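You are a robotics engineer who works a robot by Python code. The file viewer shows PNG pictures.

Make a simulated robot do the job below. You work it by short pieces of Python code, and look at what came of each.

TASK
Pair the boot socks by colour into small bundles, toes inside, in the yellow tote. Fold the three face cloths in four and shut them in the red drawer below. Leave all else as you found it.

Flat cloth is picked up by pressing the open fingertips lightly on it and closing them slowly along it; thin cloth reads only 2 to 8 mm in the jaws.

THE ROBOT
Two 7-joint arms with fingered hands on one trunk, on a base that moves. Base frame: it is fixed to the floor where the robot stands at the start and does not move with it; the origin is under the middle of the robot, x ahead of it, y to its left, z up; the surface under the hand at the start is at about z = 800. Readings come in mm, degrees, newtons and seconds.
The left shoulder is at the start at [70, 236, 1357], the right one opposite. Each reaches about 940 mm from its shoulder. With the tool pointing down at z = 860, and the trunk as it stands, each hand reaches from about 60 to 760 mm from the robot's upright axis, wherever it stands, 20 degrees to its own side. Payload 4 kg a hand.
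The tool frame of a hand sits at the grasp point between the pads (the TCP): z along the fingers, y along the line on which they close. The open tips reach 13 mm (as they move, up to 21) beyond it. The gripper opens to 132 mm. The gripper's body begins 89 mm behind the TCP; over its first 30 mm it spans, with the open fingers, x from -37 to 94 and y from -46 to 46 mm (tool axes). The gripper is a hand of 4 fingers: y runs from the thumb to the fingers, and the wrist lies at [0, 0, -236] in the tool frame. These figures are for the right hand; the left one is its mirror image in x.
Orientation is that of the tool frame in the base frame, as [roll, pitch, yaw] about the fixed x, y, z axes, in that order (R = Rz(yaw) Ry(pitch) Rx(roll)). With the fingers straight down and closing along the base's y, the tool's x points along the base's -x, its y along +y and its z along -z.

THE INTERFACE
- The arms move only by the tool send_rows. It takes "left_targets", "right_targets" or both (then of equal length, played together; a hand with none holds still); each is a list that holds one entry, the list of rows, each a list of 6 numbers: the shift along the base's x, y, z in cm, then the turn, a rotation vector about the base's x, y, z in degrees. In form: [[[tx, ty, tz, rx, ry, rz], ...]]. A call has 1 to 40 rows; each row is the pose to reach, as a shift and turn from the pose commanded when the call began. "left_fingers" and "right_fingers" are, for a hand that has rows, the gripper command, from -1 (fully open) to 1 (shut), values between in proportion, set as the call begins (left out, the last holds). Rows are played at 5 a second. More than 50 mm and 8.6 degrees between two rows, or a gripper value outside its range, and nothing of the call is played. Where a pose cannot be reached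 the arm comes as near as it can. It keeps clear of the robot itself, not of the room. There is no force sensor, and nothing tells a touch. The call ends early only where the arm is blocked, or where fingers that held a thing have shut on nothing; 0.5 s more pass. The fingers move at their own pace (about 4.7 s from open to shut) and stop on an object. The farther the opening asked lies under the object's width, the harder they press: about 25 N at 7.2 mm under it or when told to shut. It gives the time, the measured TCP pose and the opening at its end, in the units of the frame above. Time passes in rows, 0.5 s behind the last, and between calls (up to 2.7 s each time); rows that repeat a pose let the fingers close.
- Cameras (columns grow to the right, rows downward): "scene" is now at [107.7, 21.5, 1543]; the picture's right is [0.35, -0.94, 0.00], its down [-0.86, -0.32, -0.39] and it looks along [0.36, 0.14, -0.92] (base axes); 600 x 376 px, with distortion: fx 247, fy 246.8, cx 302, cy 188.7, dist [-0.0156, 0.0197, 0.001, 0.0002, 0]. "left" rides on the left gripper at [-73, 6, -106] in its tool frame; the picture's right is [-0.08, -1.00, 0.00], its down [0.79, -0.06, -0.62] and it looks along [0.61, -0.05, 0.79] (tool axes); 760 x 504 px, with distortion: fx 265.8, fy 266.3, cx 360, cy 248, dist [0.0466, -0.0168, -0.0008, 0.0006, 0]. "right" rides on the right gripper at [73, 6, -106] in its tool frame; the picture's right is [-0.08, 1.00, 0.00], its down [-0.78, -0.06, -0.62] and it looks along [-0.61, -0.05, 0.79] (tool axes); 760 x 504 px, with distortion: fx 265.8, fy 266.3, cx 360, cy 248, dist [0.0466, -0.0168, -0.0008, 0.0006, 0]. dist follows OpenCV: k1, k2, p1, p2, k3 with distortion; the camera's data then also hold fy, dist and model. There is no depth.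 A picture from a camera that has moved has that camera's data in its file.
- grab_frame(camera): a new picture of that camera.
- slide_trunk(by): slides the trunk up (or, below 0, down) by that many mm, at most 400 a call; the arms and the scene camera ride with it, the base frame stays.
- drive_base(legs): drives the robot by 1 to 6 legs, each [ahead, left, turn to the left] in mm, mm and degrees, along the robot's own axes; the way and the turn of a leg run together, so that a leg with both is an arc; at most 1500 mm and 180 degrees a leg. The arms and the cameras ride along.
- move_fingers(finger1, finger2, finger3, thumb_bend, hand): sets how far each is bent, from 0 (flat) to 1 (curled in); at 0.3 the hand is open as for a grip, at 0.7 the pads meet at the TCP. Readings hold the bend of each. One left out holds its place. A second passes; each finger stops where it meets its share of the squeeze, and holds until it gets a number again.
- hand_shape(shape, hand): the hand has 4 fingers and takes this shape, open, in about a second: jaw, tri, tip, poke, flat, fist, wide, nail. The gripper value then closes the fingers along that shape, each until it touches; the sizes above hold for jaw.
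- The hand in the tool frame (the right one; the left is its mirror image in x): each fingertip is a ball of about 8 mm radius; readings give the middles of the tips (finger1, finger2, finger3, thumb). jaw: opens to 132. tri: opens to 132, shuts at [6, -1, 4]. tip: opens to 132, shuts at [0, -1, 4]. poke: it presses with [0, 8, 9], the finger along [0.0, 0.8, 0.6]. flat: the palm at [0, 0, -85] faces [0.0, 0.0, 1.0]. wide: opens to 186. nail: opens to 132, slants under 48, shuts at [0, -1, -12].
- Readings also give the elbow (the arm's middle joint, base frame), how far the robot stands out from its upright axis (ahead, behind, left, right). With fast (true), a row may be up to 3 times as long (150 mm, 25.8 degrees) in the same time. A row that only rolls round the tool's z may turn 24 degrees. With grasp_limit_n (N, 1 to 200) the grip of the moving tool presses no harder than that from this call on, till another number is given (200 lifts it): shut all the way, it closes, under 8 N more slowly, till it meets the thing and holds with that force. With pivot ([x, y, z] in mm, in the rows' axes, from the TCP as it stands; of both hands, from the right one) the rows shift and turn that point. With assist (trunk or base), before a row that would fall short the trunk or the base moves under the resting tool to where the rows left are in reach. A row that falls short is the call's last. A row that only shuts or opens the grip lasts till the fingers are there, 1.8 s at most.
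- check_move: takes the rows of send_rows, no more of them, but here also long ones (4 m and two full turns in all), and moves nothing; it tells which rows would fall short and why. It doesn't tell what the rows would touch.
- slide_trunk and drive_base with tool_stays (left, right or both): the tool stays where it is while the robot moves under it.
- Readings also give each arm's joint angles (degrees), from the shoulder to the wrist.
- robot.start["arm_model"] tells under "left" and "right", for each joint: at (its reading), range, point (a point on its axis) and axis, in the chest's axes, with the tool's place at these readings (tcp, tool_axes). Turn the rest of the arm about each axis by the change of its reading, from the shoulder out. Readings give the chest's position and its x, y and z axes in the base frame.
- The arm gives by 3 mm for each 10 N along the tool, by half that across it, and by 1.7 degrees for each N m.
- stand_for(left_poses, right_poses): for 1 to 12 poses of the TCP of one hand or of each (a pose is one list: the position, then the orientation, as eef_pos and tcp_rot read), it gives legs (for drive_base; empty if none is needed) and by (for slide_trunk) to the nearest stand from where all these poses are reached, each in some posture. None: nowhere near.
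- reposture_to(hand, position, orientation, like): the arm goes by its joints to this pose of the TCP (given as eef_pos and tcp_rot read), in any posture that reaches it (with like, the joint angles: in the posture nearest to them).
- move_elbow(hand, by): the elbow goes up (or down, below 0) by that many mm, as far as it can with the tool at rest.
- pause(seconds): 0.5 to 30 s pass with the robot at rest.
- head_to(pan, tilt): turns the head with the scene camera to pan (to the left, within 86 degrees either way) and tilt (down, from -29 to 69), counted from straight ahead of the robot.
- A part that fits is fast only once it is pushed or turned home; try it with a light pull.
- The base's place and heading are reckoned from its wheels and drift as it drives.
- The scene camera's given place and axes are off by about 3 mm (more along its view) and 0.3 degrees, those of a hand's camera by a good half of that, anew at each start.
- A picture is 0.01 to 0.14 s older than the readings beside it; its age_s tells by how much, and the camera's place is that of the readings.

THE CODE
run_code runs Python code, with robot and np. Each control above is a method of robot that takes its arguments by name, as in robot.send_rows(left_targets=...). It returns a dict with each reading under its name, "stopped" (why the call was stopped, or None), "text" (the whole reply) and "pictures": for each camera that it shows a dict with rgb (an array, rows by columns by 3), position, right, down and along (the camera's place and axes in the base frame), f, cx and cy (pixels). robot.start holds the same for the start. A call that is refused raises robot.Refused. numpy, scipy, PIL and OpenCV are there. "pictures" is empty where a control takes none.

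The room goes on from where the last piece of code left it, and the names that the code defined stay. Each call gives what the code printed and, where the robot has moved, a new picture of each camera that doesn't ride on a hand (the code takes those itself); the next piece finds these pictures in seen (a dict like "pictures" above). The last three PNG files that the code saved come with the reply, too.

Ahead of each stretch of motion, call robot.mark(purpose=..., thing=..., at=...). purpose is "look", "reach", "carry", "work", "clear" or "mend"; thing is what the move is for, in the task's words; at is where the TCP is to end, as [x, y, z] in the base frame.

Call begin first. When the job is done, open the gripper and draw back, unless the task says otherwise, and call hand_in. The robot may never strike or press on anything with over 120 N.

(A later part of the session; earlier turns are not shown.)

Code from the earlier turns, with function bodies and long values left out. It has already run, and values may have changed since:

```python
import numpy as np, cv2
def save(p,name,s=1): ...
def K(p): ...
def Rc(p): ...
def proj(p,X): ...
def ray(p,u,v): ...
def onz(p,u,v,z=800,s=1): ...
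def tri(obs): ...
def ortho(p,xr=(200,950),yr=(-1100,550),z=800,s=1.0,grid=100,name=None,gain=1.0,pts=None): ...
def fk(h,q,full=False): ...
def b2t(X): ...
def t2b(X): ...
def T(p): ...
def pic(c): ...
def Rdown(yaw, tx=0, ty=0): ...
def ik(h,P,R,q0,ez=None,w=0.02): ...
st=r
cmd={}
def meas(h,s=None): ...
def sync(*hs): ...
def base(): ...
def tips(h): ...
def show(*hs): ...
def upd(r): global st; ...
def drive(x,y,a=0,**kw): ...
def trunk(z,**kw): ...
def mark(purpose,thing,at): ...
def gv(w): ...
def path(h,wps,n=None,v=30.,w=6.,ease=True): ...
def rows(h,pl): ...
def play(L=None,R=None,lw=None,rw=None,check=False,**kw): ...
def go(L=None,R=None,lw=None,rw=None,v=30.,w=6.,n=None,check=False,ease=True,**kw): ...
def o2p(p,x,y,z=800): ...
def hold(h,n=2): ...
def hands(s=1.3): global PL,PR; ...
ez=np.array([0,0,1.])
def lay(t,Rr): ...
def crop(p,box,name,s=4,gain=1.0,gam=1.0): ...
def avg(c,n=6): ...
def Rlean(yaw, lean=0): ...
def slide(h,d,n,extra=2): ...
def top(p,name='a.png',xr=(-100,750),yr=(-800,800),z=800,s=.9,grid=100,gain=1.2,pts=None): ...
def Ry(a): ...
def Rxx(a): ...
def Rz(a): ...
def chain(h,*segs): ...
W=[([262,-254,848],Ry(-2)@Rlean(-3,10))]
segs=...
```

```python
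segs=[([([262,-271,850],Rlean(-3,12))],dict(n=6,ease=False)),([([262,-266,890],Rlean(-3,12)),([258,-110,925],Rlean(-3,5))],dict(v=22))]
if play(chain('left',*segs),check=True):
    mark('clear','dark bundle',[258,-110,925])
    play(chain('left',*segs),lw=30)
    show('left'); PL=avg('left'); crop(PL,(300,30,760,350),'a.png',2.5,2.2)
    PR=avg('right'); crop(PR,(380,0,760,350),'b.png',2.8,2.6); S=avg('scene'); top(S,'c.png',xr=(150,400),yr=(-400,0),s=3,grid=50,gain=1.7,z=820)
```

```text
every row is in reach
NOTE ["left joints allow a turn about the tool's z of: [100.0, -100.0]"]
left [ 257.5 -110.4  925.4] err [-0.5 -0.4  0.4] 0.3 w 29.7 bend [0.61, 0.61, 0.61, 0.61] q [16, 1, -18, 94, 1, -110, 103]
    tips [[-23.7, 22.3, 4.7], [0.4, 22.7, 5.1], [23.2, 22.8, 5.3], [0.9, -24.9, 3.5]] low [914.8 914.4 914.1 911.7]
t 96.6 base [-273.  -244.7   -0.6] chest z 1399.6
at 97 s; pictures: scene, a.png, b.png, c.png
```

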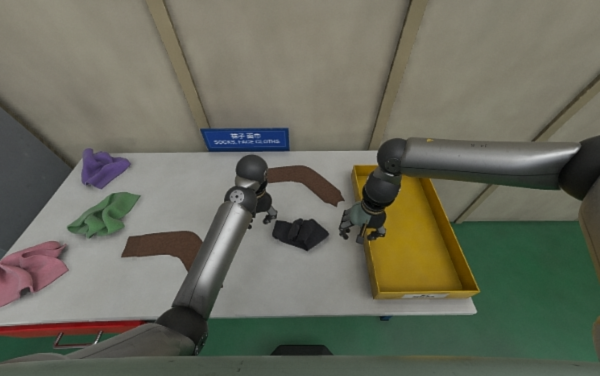

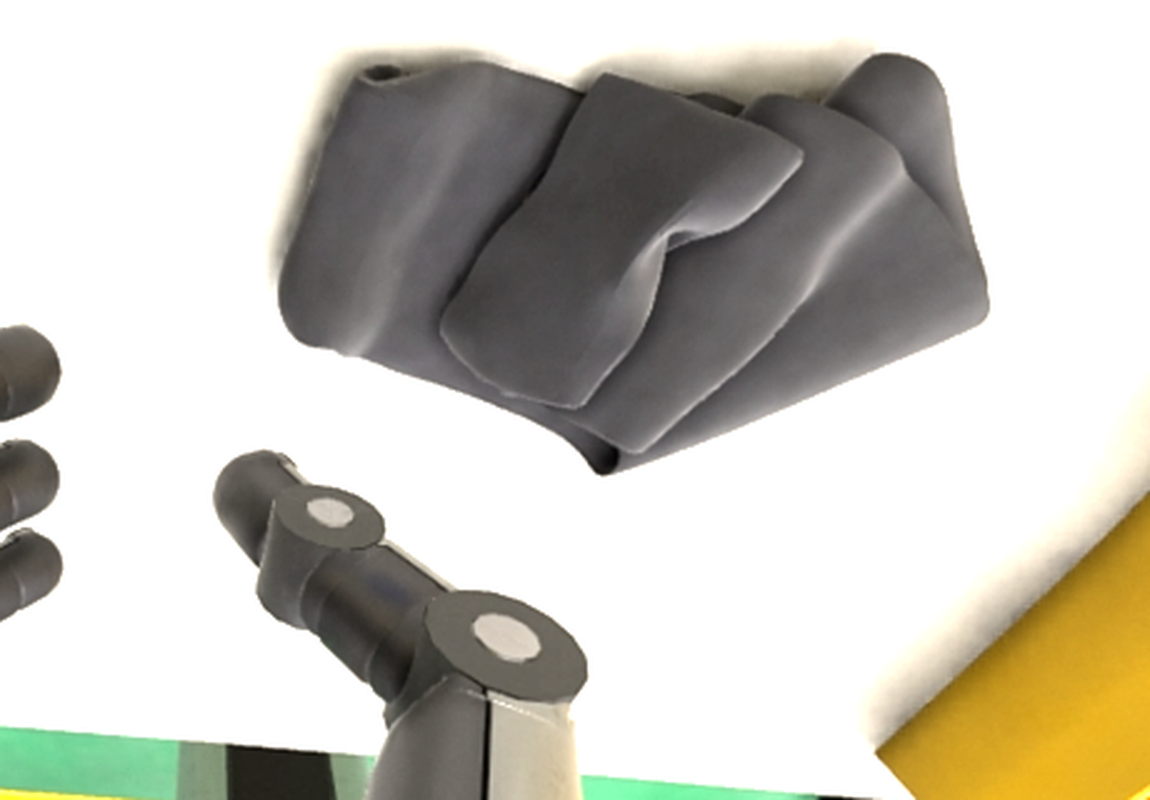

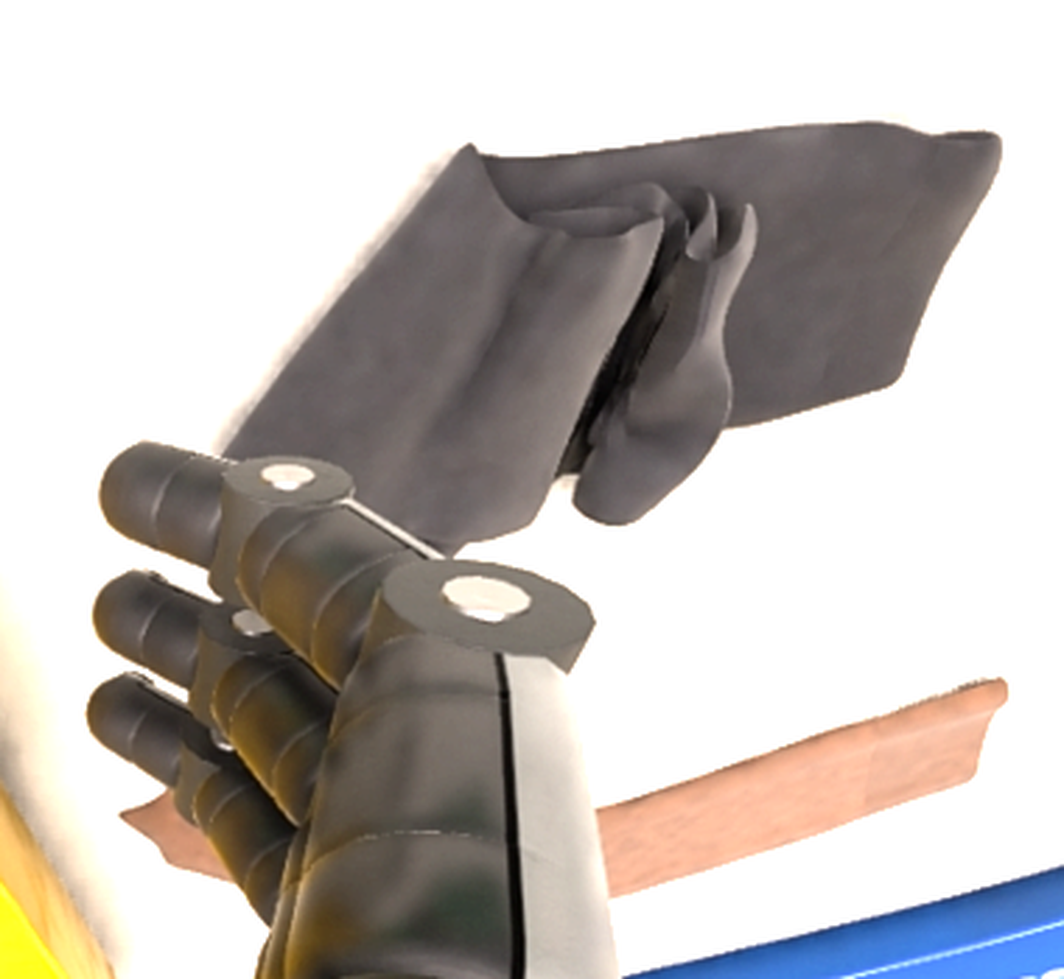

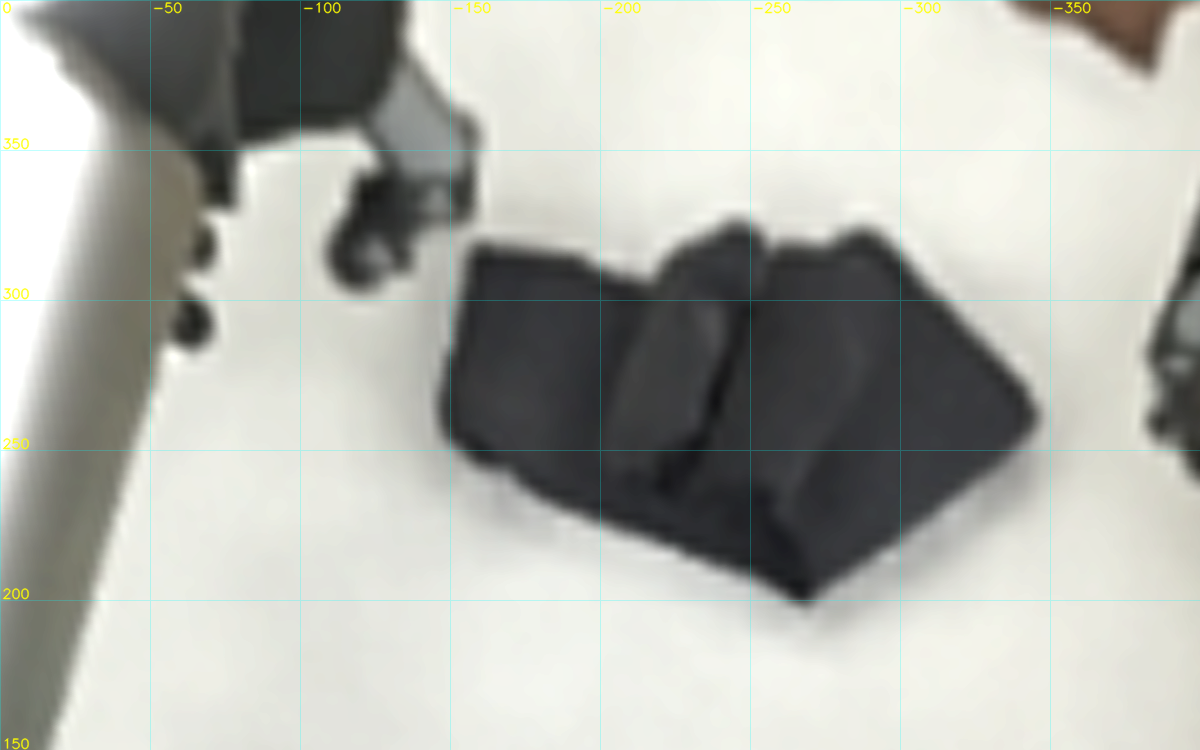

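```python
mark('mend','heel fold of the dark roll',[243,-298,818])
un=np.array([.79,.61,0]); E=np.array([232,-308,0.])
Rg=Rlean(-52,14)
Pg=E-un*14+ez*808.5-Rg@np.array([0,-32,3.5])
print(Pg)
R=[(Pg+ez*85+np.array([-10,-40,0]),Rlean(-42,10)),(Pg+ez*45,Rg)]
fl=[(Pg,Rg),(Pg+un*22+ez*28,Rlean(-48,8)),([268,-250,882],Rlean(-25,-10)),([280,-195,862],Rlean(0,-25))]
if go(None,R+fl,v=24,check=True):
    go(None,R,rw=46,v=22)
    show('right'); PR=avg('right'); top(PR,'b.png',xr=(150,380),yr=(-400,-100),s=3.6,grid=50,gain=3.0,z=806,pts=tips('right')); save(PR,'a.png',1.5)
```

```text
[ 244.7 -297.9  819.6]
right hand would fall short: row 19, 20, 21, 22, 23, 24, 25 (row 19: the arm would meet the other arm; short by 8.0 mm and 5.0 degrees; no clear posture reaches the last pose from here; it does with the base 0.0 mm ahead and 100.0 to the left; it does with the tool turned by [29.0, -7.0, 0.0] degrees about the base axes; with assist the robot looks for a place from which the rows are in reach)
at 97 s; pictures: scene
```

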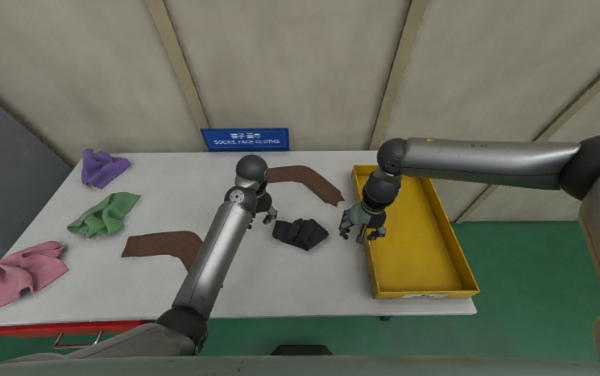

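```python
L=[([260,90,935],Rlean(-3,0))]
if play(path('left',L,n=10),path('right',R+fl,v=24),check=True):
    go(L,R,rw=46,lw=56,v=22)
    show('right'); PR=avg('right'); top(PR,'b.png',xr=(150,380),yr=(-400,-100),s=3.6,grid=50,gain=3.0,z=806,pts=tips('right')); save(PR,'a.png',1.5)
```

```text
right hand would fall short: row 21, 22, 23, 24, 25 (row 21: joint 2 at its end (1 is at the shoulder); short by 11.0 mm and 5.0 degrees; no clear posture reaches the last pose from here; it does with the base 0.0 mm ahead and 100.0 to the left; it does with the tool turned by [29.0, -7.0, 0.0] degrees about the base axes; with assist the robot looks for a place from which the rows are in reach)
at 97 s; pictures: scene
```

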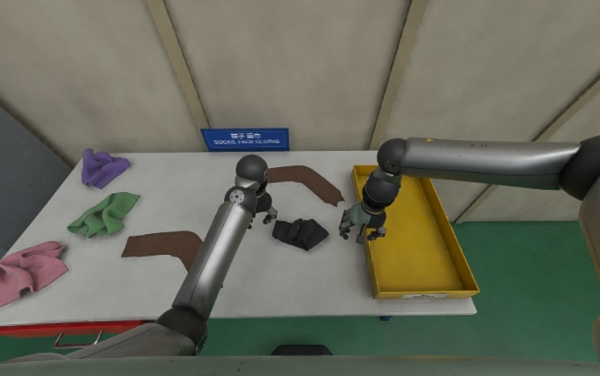

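```python
drive(-225,-95,0)
show(); PR=avg('right'); top(PR,'b.png',xr=(150,380),yr=(-400,-100),s=3.6,grid=50,gain=3.0,z=806); S=avg('scene'); top(S,'c.png',xr=(150,400),yr=(-400,0),s=3,grid=50,gain=1.7,z=810)
go(None,[(Pg+ez*45,Rg)]+fl,v=24,check=True)
```

```text
left [305.2  56.6 923.9] err [0. 0. 0.] 0.0 w 29.7 bend [0.61, 0.61, 0.61, 0.61] q [16, 1, -18, 94, 1, -110, 104]
    tips [[-23.7, 22.3, 4.7], [0.4, 22.7, 5.1], [23.2, 22.8, 5.3], [0.9, -24.9, 3.5]] low [913.1 912.8 912.6 910.3]
right [ 251.1 -253.9  935.6] err [0. 0. 0.] 0.0 w 49.7 bend [0.55, 0.55, 0.55, 0.55] q [81, 38, -106, 104, -68, -12, 84]
    tips [[22.6, 32.9, 3.9], [-0.2, 33.1, 5.1], [-22.8, 33.7, 5.2], [0.3, -34.7, 3.6]] low [925.3 924.1 924.  922.4]
t 97.8 base [-224.3  -90.9    0.3] chest z 1399.8
every row is in reach
at 98 s; pictures: scene, b.png, c.png
```

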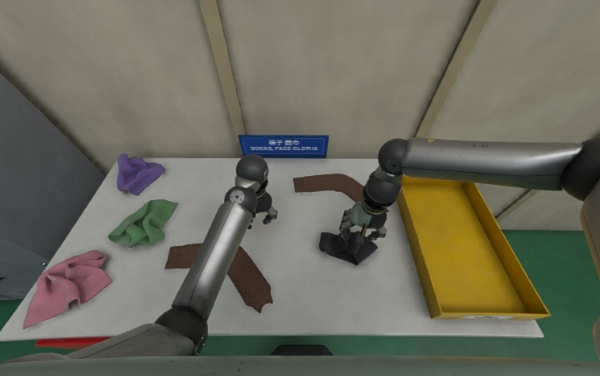

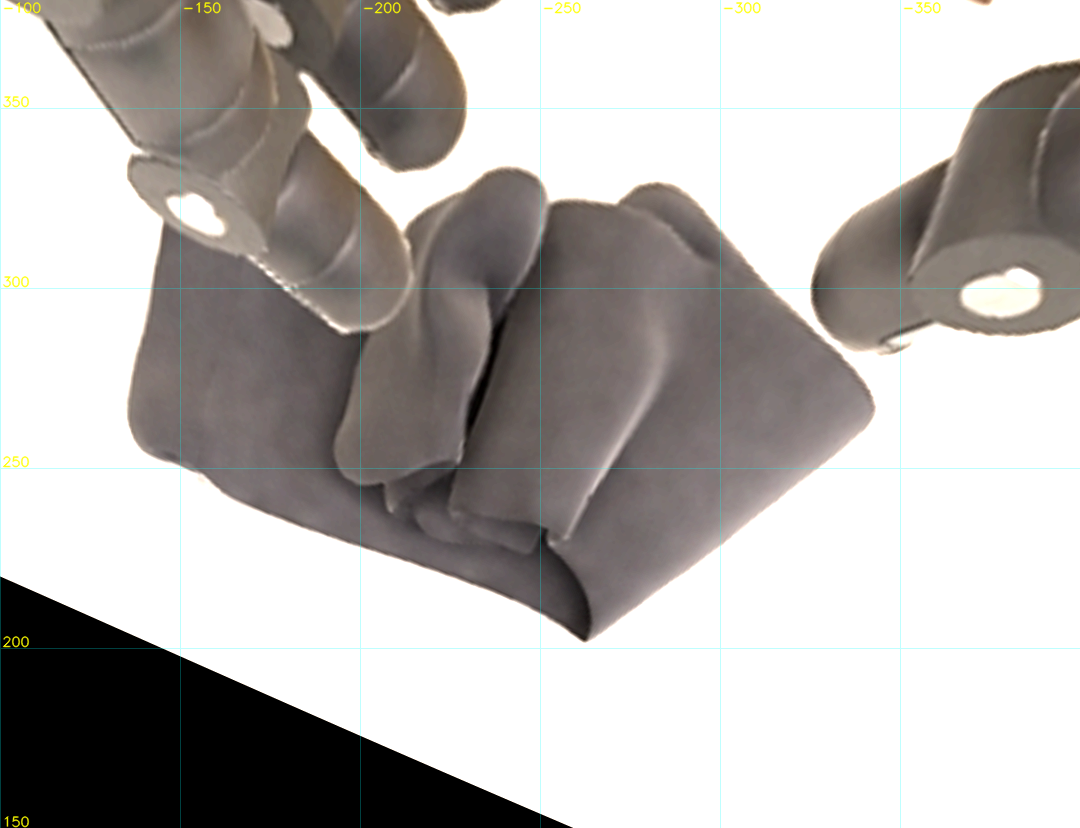

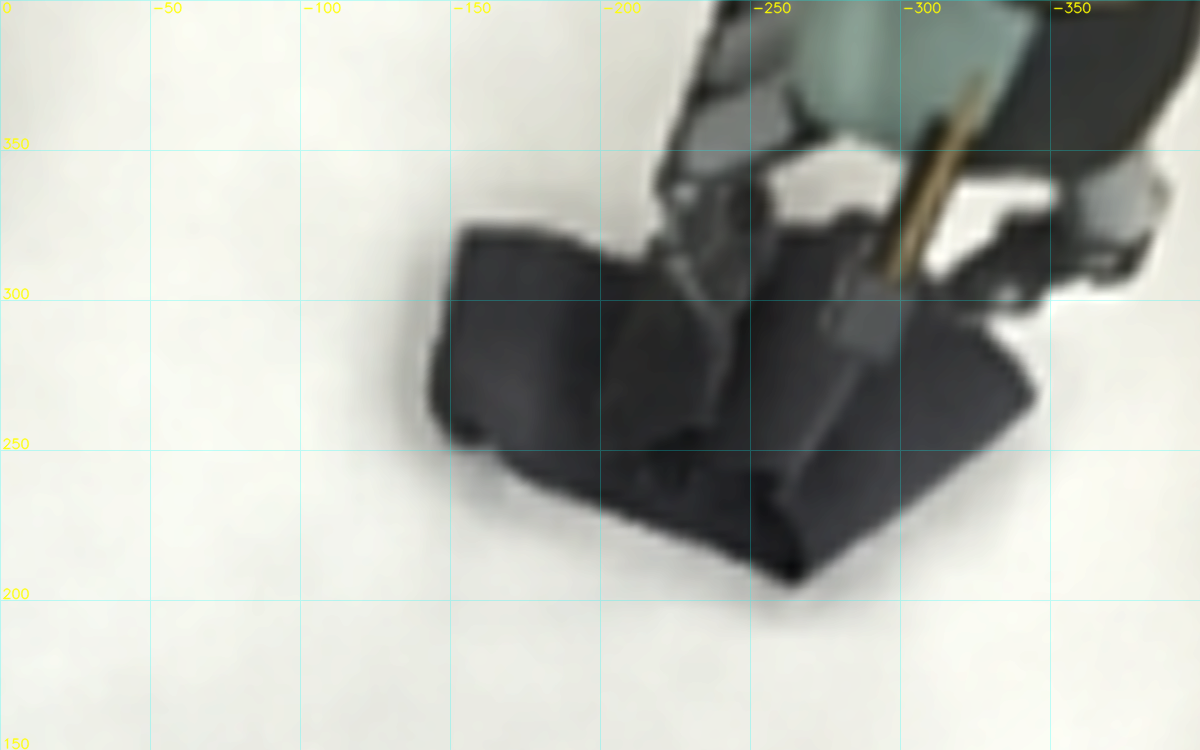

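```python
E=np.array([235,-303,0.]); Rg=Rlean(-52,16)
Pg=E-un*12+ez*808.5-Rg@np.array([0,-29,3.5])
mark('mend','heel fold of the dark roll',Pg)
go(None,[(Pg+ez*45-un*4,Rg),(Pg,Rg)],rw=40,v=18)
show('right'); PR=pic('right'); crop(PR,(200,50,700,350),'a.png',2.5,2.6)
play(None,slide('right',un*13+ez*(-3),7,2),rw=0,grasp_limit_n=12)
show('right'); PR=pic('right'); crop(PR,(200,50,700,350),'b.png',2.5,2.6)
```

```text
NOTE ["right joints allow a turn about the tool's z of: [90.0, -280.0]"]
right [ 244.7 -298.1  821.6] err [-2.  -4.4  1.7] 0.3 w 39.5 bend [0.58, 0.58, 0.57, 0.58] q [62, 49, -106, 100, -38, -25, 91]
    tips [[22.9, 28.1, 5.2], [-0.1, 27.6, 4.6], [-22.7, 28.0, 5.6], [-0.3, -29.0, 3.5]] low [816.5 816.9 816.  802.1]
t 100.5 base [-224.7  -90.5    0.3] chest z 1400.8
NOTE ["right joints allow a turn about the tool's z of: [90.0, -280.0]"]
right [ 257.5 -288.   821. ] err [ 0.5 -2.1  4.1] 0.9 w 2.4 bend [0.69, 0.67, 0.7, 0.69] q [62, 47, -106, 98, -38, -24, 91]
    tips [[23.4, 9.7, 3.9], [0.8, 11.5, 5.7], [-22.4, 8.2, 6.0], [-0.4, -11.9, 4.1]] low [812.1 810.9 809.6 805.6]
t 103.1 base [-224.6  -90.5    0.3] chest z 1400.6
at 103 s; pictures: scene, a.png, b.png
```

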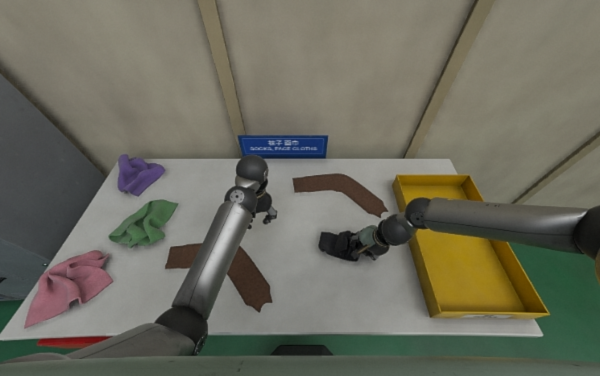

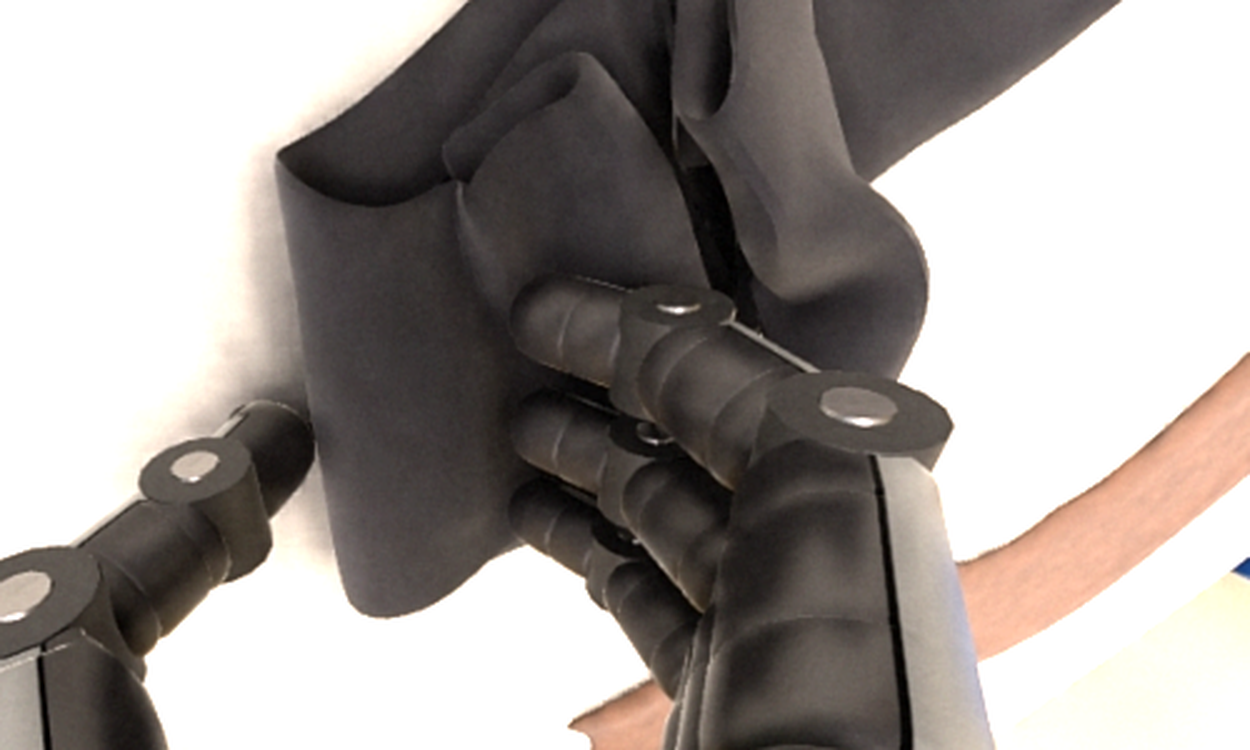

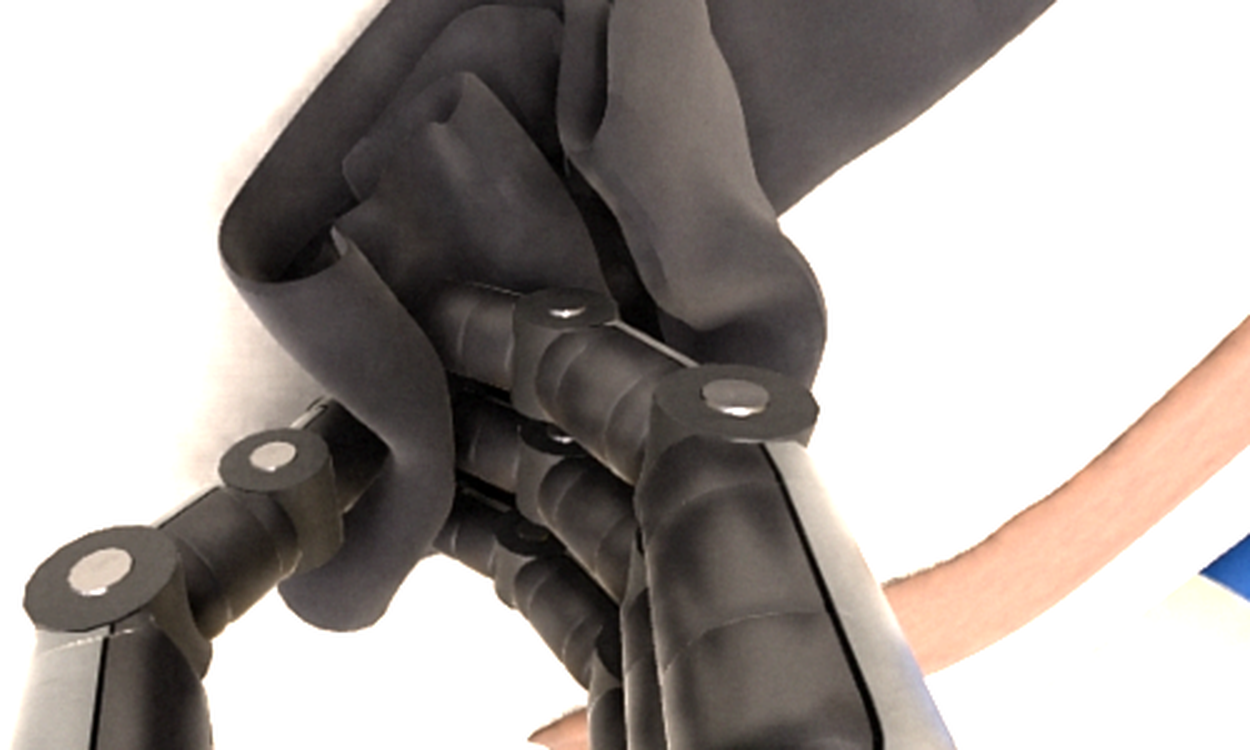

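```python
mark('work','roll the dark bundle onto its cuffs',[283,-180,852])
P=cmd['right'][0].copy()
W=[(P+un*6+ez*32,Rlean(-46,10)),([270,-252,882],Rlean(-25,-6)),([277,-212,882],Rlean(-8,-20)),([282,-178,858],Rlean(0,-32))]
if go(None,W,v=13,check=True):
    go(None,W,v=13)
    show('right'); PR=avg('right'); crop(PR,(150,30,700,350),'b.png',2.3,2.6); PL=avg('left'); crop(PL,(460,100,760,400),'a.png',3,2.4)
    S=avg('scene'); top(S,'c.png',xr=(150,400),yr=(-400,0),s=3,grid=50,gain=1.7,z=815)
```

```text
right hand would fall short: row 17, 18 (row 17: the arm would meet the other arm; short by 10.0 mm and 3.0 degrees; another posture of the arm reaches the last pose; with assist the robot looks for a place from which the rows are in reach)
at 103 s; pictures: scene
```

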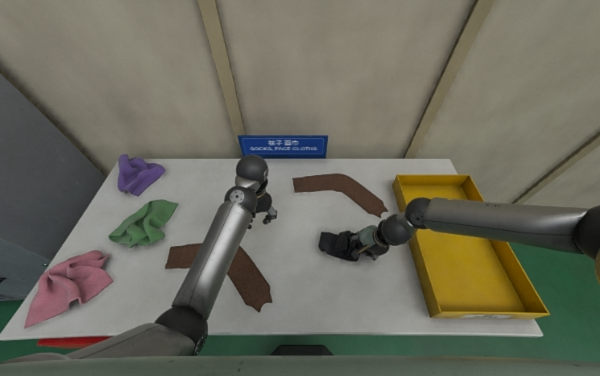

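```python
L=[([300,170,925],Rlean(-3,0))]
if go(L,W,v=13,check=True):
    go(L,W,v=13,lw=56)
    show('right'); PR=avg('right'); crop(PR,(150,30,700,350),'b.png',2.3,2.6)
    S=avg('scene'); top(S,'c.png',xr=(150,400),yr=(-400,0),s=3,grid=50,gain=1.7,z=815)
```

```text
every row is in reach
NOTE ["left joints allow a turn about the tool's z of: [110.0, -120.0]", "right joints allow a turn about the tool's z of: [100.0, -250.0]"]
right [ 281.1 -181.9  857.5] err [-0.9 -3.9 -0.5] 0.2 w 2.1 bend [0.71, 0.67, 0.71, 0.69] q [75, -16, -133, 50, -81, 3, 72]
    tips [[22.6, 5.9, 3.7], [0.4, 13.3, 6.6], [-23.2, 4.3, 5.3], [-0.2, -12.3, 4.0]] low [843.2 836.9 842.8 852.6]
t 110.8 base [-224.6  -90.5    0.3] chest z 1399.2
at 111 s; pictures: scene, b.png, c.png
```

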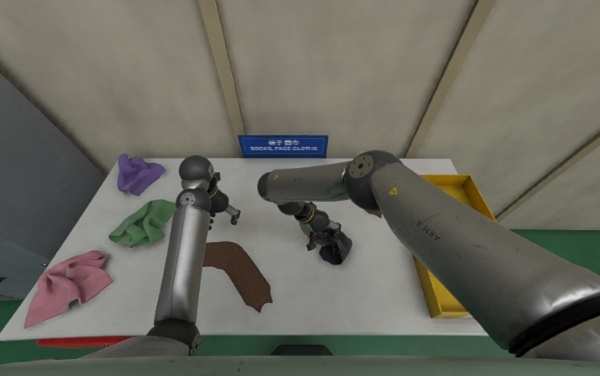

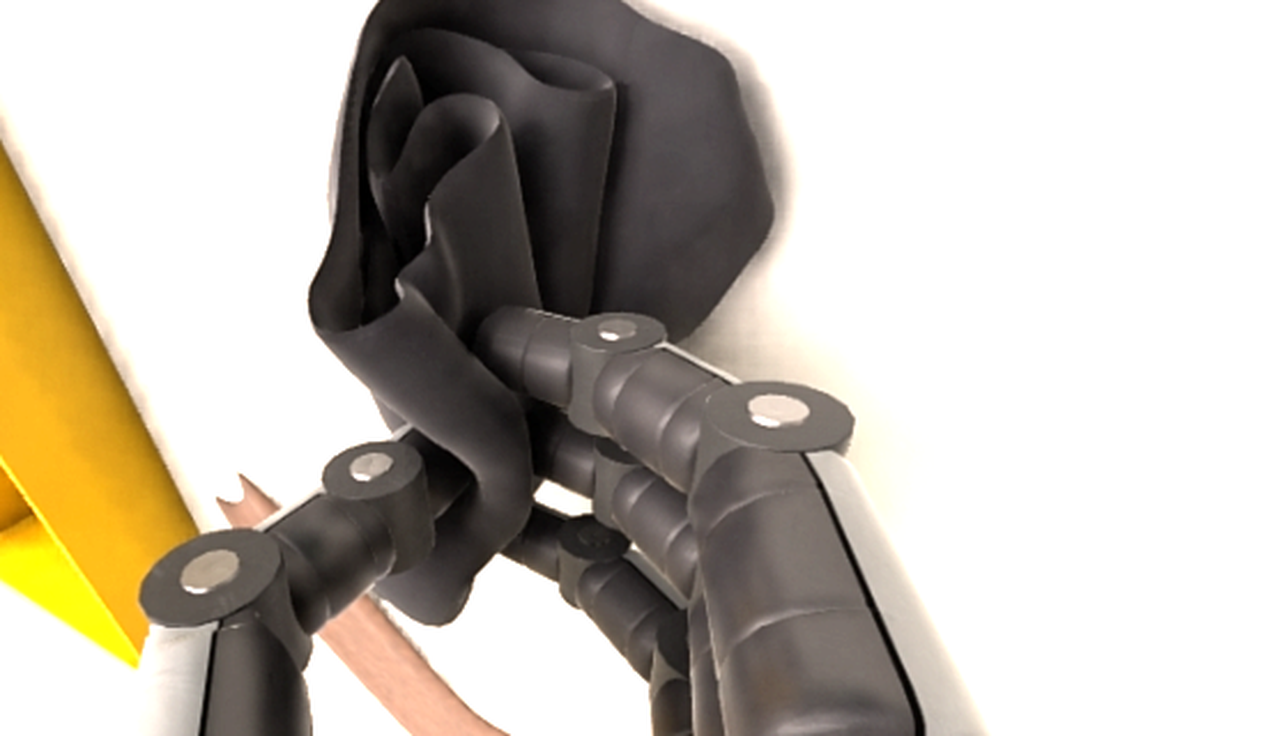

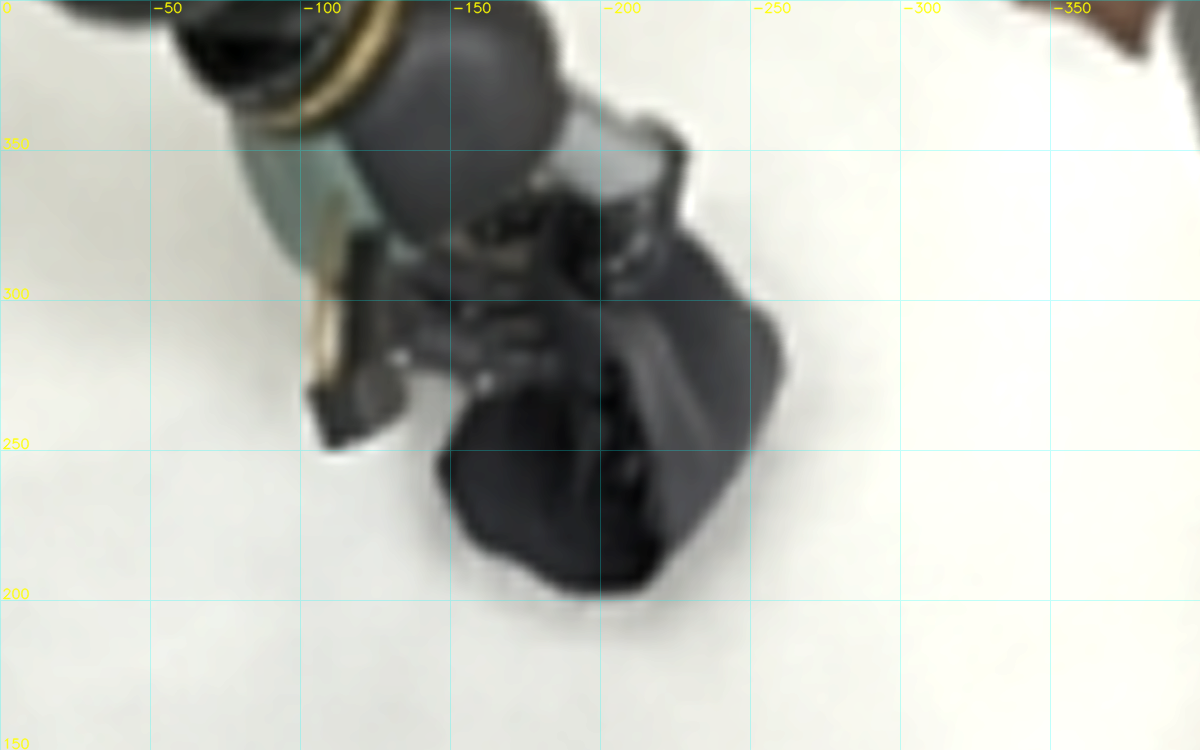

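```python
W=[([274,-166,842],Rlean(-6,-32))]
segs=[([([276,-136,843],Rlean(-6,-20))],dict(n=7,ease=False)),([([274,-138,880],Rlean(-6,-12)),([262,-180,935],Rlean(-6,0))],dict(v=20))]
if play(None,chain('right',(W,dict(v=10)),*segs),check=True):
    go(None,W,v=10); show('right')
    mark('clear','dark bundle',[262,-180,935])
    play(None,chain('right',*segs),rw=70)
    show('right'); PR=avg('right'); top(PR,'b.png',xr=(150,380),yr=(-330,-50),s=3.6,grid=50,gain=3.0,z=815)
    S=avg('scene'); top(S,'c.png',xr=(150,400),yr=(-400,0),s=3,grid=50,gain=1.7,z=815)
```

```text
every row is in reach
NOTE ["right joints allow a turn about the tool's z of: [100.0, -250.0]"]
right [ 272.9 -169.9  841.8] err [-1.1 -3.9 -0.2] 0.2 w 2.1 bend [0.71, 0.67, 0.72, 0.69] q [70, -20, -135, 37, -82, 7, 71]
    tips [[22.6, 5.9, 3.7], [0.4, 13.3, 6.6], [-23.2, 4.3, 5.3], [-0.2, -12.3, 4.0]] low [827.5 821.2 827.  836.9]
t 112.0 base [-224.6  -90.5    0.3] chest z 1399.2
NOTE ["right joints allow a turn about the tool's z of: [100.0, -260.0]"]
right [ 260.9 -184.7  935.3] err [-1.1 -4.7  0.3] 0.4 w 69.6 bend [0.49, 0.49, 0.49, 0.49] q [87, 22, -114, 97, -65, -6, 80]
    tips [[22.8, 43.0, 6.2], [-0.2, 42.6, 4.7], [-23.5, 42.8, 5.2], [-0.3, -45.3, 3.6]] low [921.4 922.9 922.4 923.4]
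t 115.3 base [-224.7  -90.5    0.3] chest z 1399.9
at 115 s; pictures: scene, b.png, c.png
```

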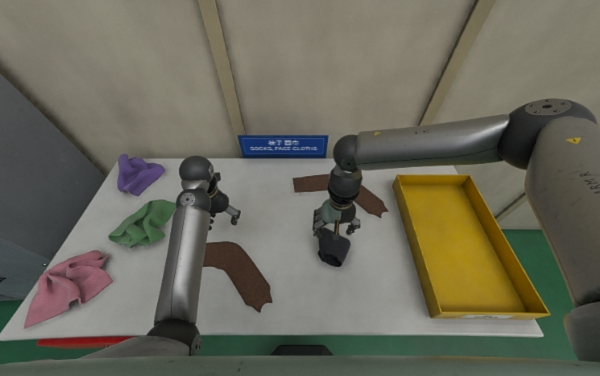

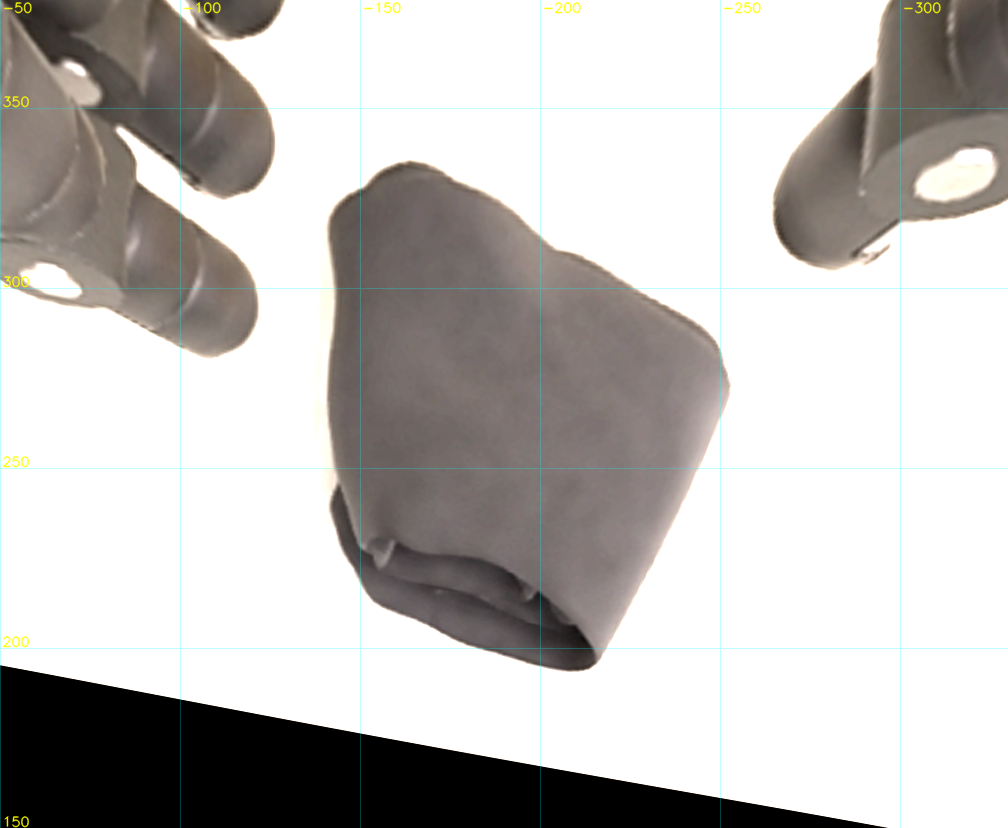

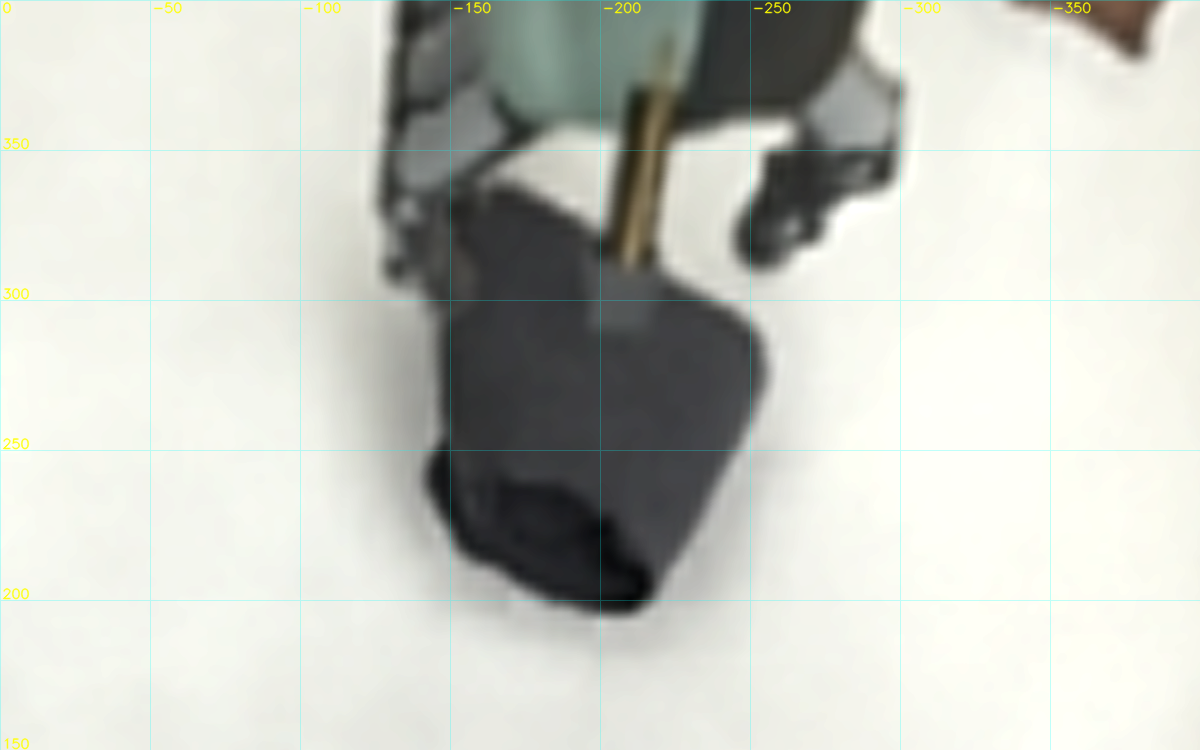

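```python
sync()
mark('reach','dark bundle',[256,-192,817])
Rg=Rdown(-15)
go(None,[([257,-191,880],Rg),([256,-191,817],Rg)],rw=122,v=13)
show('right'); PR=pic('right'); crop(PR,(130,30,700,380),'a.png',2.2,2.6)
play(None,hold('right',2),rw=30,grasp_limit_n=10)
show('right'); PR=pic('right'); crop(PR,(130,30,700,380),'b.png',2.2,2.6)
```

```text
NOTE ["right joints allow a turn about the tool's z of: [110.0, -270.0]"]
right [ 255.6 -190.4  816.5] err [-0.4  0.6 -0.5] 0.2 w 122.1 bend [0.33, 0.33, 0.33, 0.33] q [74, 18, -118, 82, -55, -11, 80]
    tips [[22.7, 69.6, 4.8], [0.5, 69.1, 6.0], [-23.3, 69.4, 4.9], [0.8, -71.6, 3.8]] low [803.4 802.3 803.4 804.9]
t 118.7 base [-224.6  -90.5    0.3] chest z 1400.0
NOTE ["right joints allow a turn about the tool's z of: [110.0, -270.0]"]
right [ 255.6 -190.4  816.6] err [-0.4  0.6 -0.4] 0.2 w 25.9 bend [0.66, 0.66, 0.66, 0.6] q [74, 18, -118, 82, -55, -11, 80]
    tips [[23.5, 15.1, 3.8], [-0.1, 15.1, 4.0], [-22.8, 15.9, 5.3], [0.3, -24.2, 2.6]] low [804.7 804.5 803.3 806.1]
t 121.6 base [-224.6  -90.5    0.3] chest z 1400.0
at 122 s; pictures: scene, a.png, b.png
```

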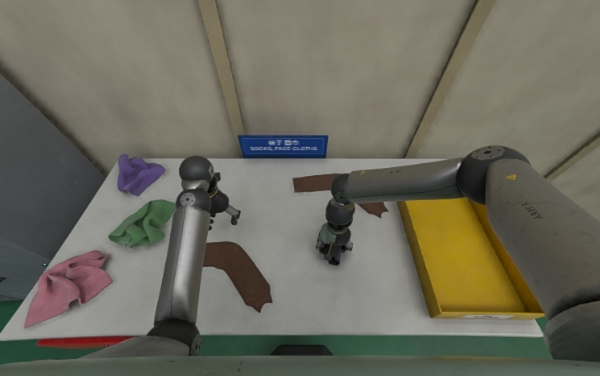

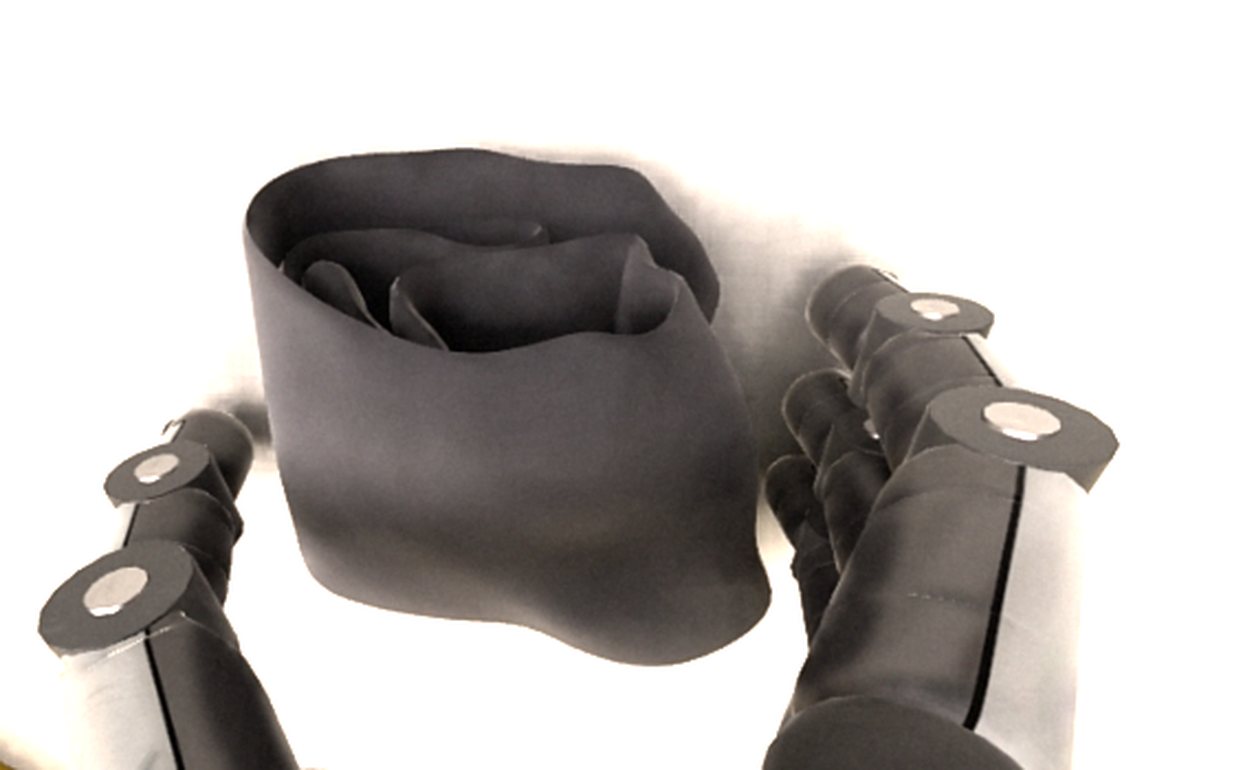

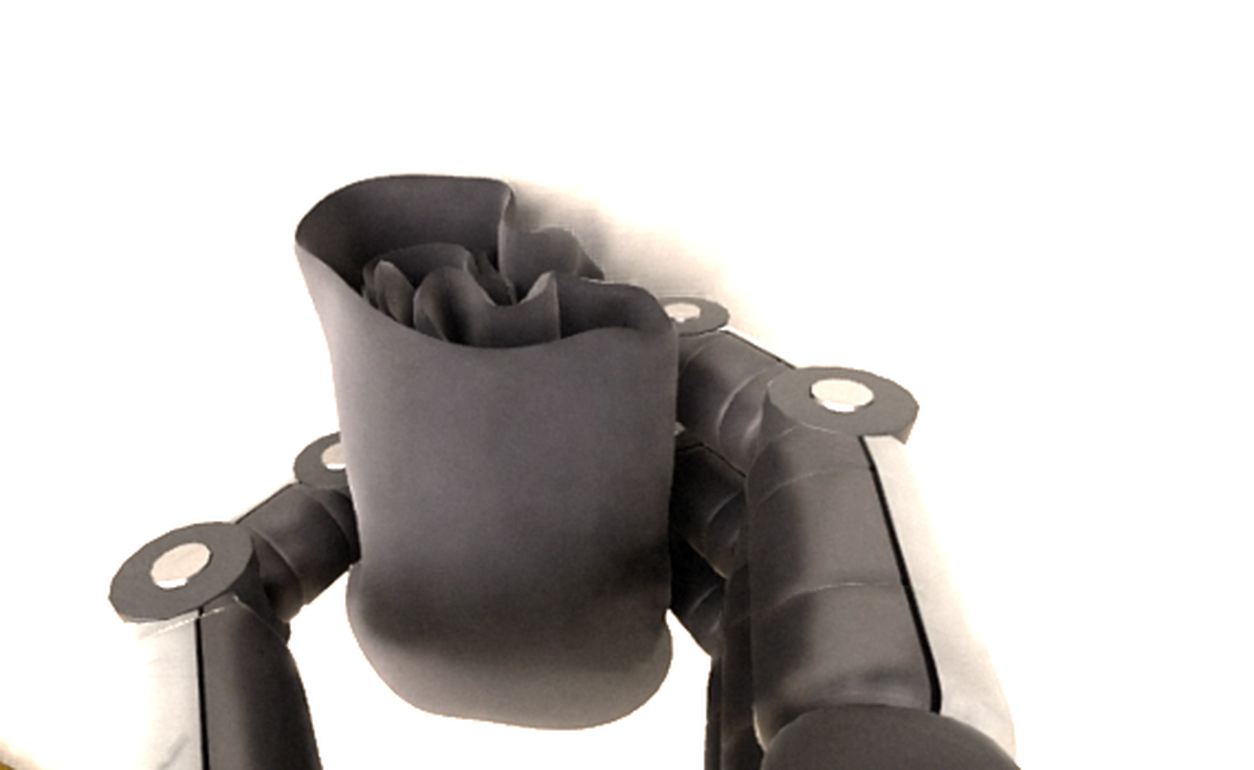

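```python
print([onz(S,*uv,870).round() for uv in [(396,176),(470,175),(441,313),(550,316)]])
mark('carry','dark bundle into the yellow tote',[370,-597,822])
W=[([258,-196,860],Rg),([275,-280,925],Rg),([340,-500,935],Rdown(-8)),([368,-592,900],Rdown(-3)),([370,-597,835],Rdown(-3))]
if go(None,W,v=34,check=True):
    go(None,W,v=34)
    show('right'); PR=pic('right'); crop(PR,(0,0,760,450),'b.png',1.7,1.6)
```

```text
[array([ 536., -458.,  870.]), array([ 543., -751.,  870.]), array([  48., -467.,  870.]), array([  46., -751.,  870.])]
every row is in reach
NOTE ["right joints allow a turn about the tool's z of: [170.0, -200.0]"]
right [ 369.9 -595.9  835. ] err [-0.1  1.1 -0. ] 0.3 w 23.1 bend [0.66, 0.66, 0.65, 0.6] q [72, 35, -124, 33, -50, 25, 16]
    tips [[22.5, 15.0, 4.6], [-0.3, 15.4, 5.6], [-22.9, 16.2, 4.4], [0.1, -25.3, 4.0]] low [822.3 821.4 822.7 823. ]
t 127.1 base [-224.6  -90.5    0.3] chest z 1399.9
at 127 s; pictures: scene, b.png
```

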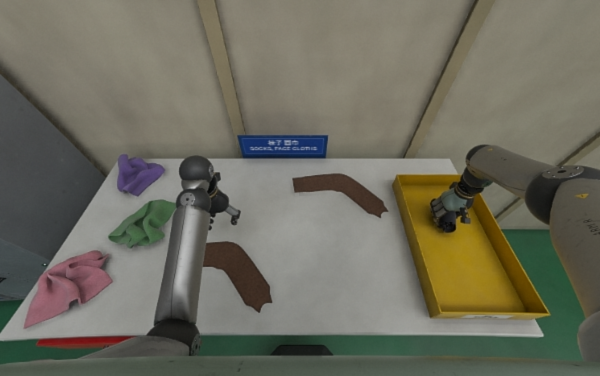

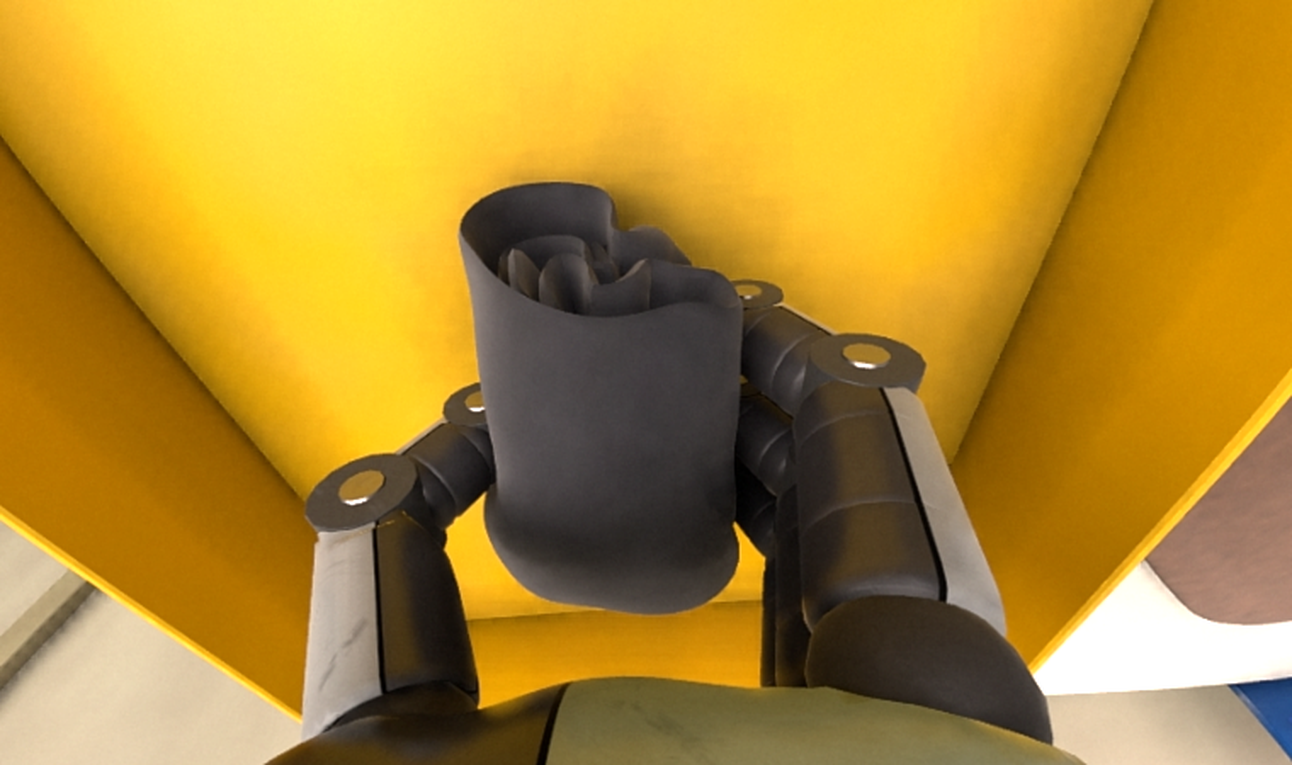

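```python
go(None,[[370,-597,821]],v=8); show('right')
mark('clear','dark bundle',[360,-560,935])
play(None,hold('right',2),rw=110)
go(None,[[370,-597,900],[362,-570,940]],v=28)
show('right'); PR=avg('right'); crop(PR,(100,0,700,400),'b.png',2,2.0)
S=avg('scene'); top(S,'c.png',xr=(0,700),yr=(-800,500),s=1.1,grid=50,gain=1.3)
```

```text
NOTE ["right joints allow a turn about the tool's z of: [160.0, -200.0]"]
right [ 370.4 -596.1  820.7] err [ 0.4  0.9 -0.3] 0.3 w 23.1 bend [0.66, 0.66, 0.65, 0.6] q [70, 32, -126, 27, -48, 29, 16]
    tips [[22.5, 15.0, 4.6], [-0.3, 15.4, 5.6], [-22.9, 16.2, 4.4], [0.1, -25.3, 4.0]] low [808.  807.1 808.4 808.7]
t 128.2 base [-224.6  -90.5    0.3] chest z 1399.9
NOTE ["right joints allow a turn about the tool's z of: [160.0, -200.0]"]
NOTE ["right joints allow a turn about the tool's z of: [170.0, -200.0]"]
right [ 361.8 -569.2  939.8] err [-0.2  0.8 -0.2] 0.2 w 109.5 bend [0.37, 0.37, 0.37, 0.37] q [89, 47, -120, 61, -61, 14, 20]
    tips [[23.2, 63.7, 6.1], [0.2, 63.1, 5.2], [-22.4, 63.3, 4.3], [0.3, -63.8, 3.0]] low [925.5 926.4 927.2 929. ]
t 131.5 base [-224.6  -90.5    0.3] chest z 1399.5
at 132 s; pictures: scene, b.png, c.png
```

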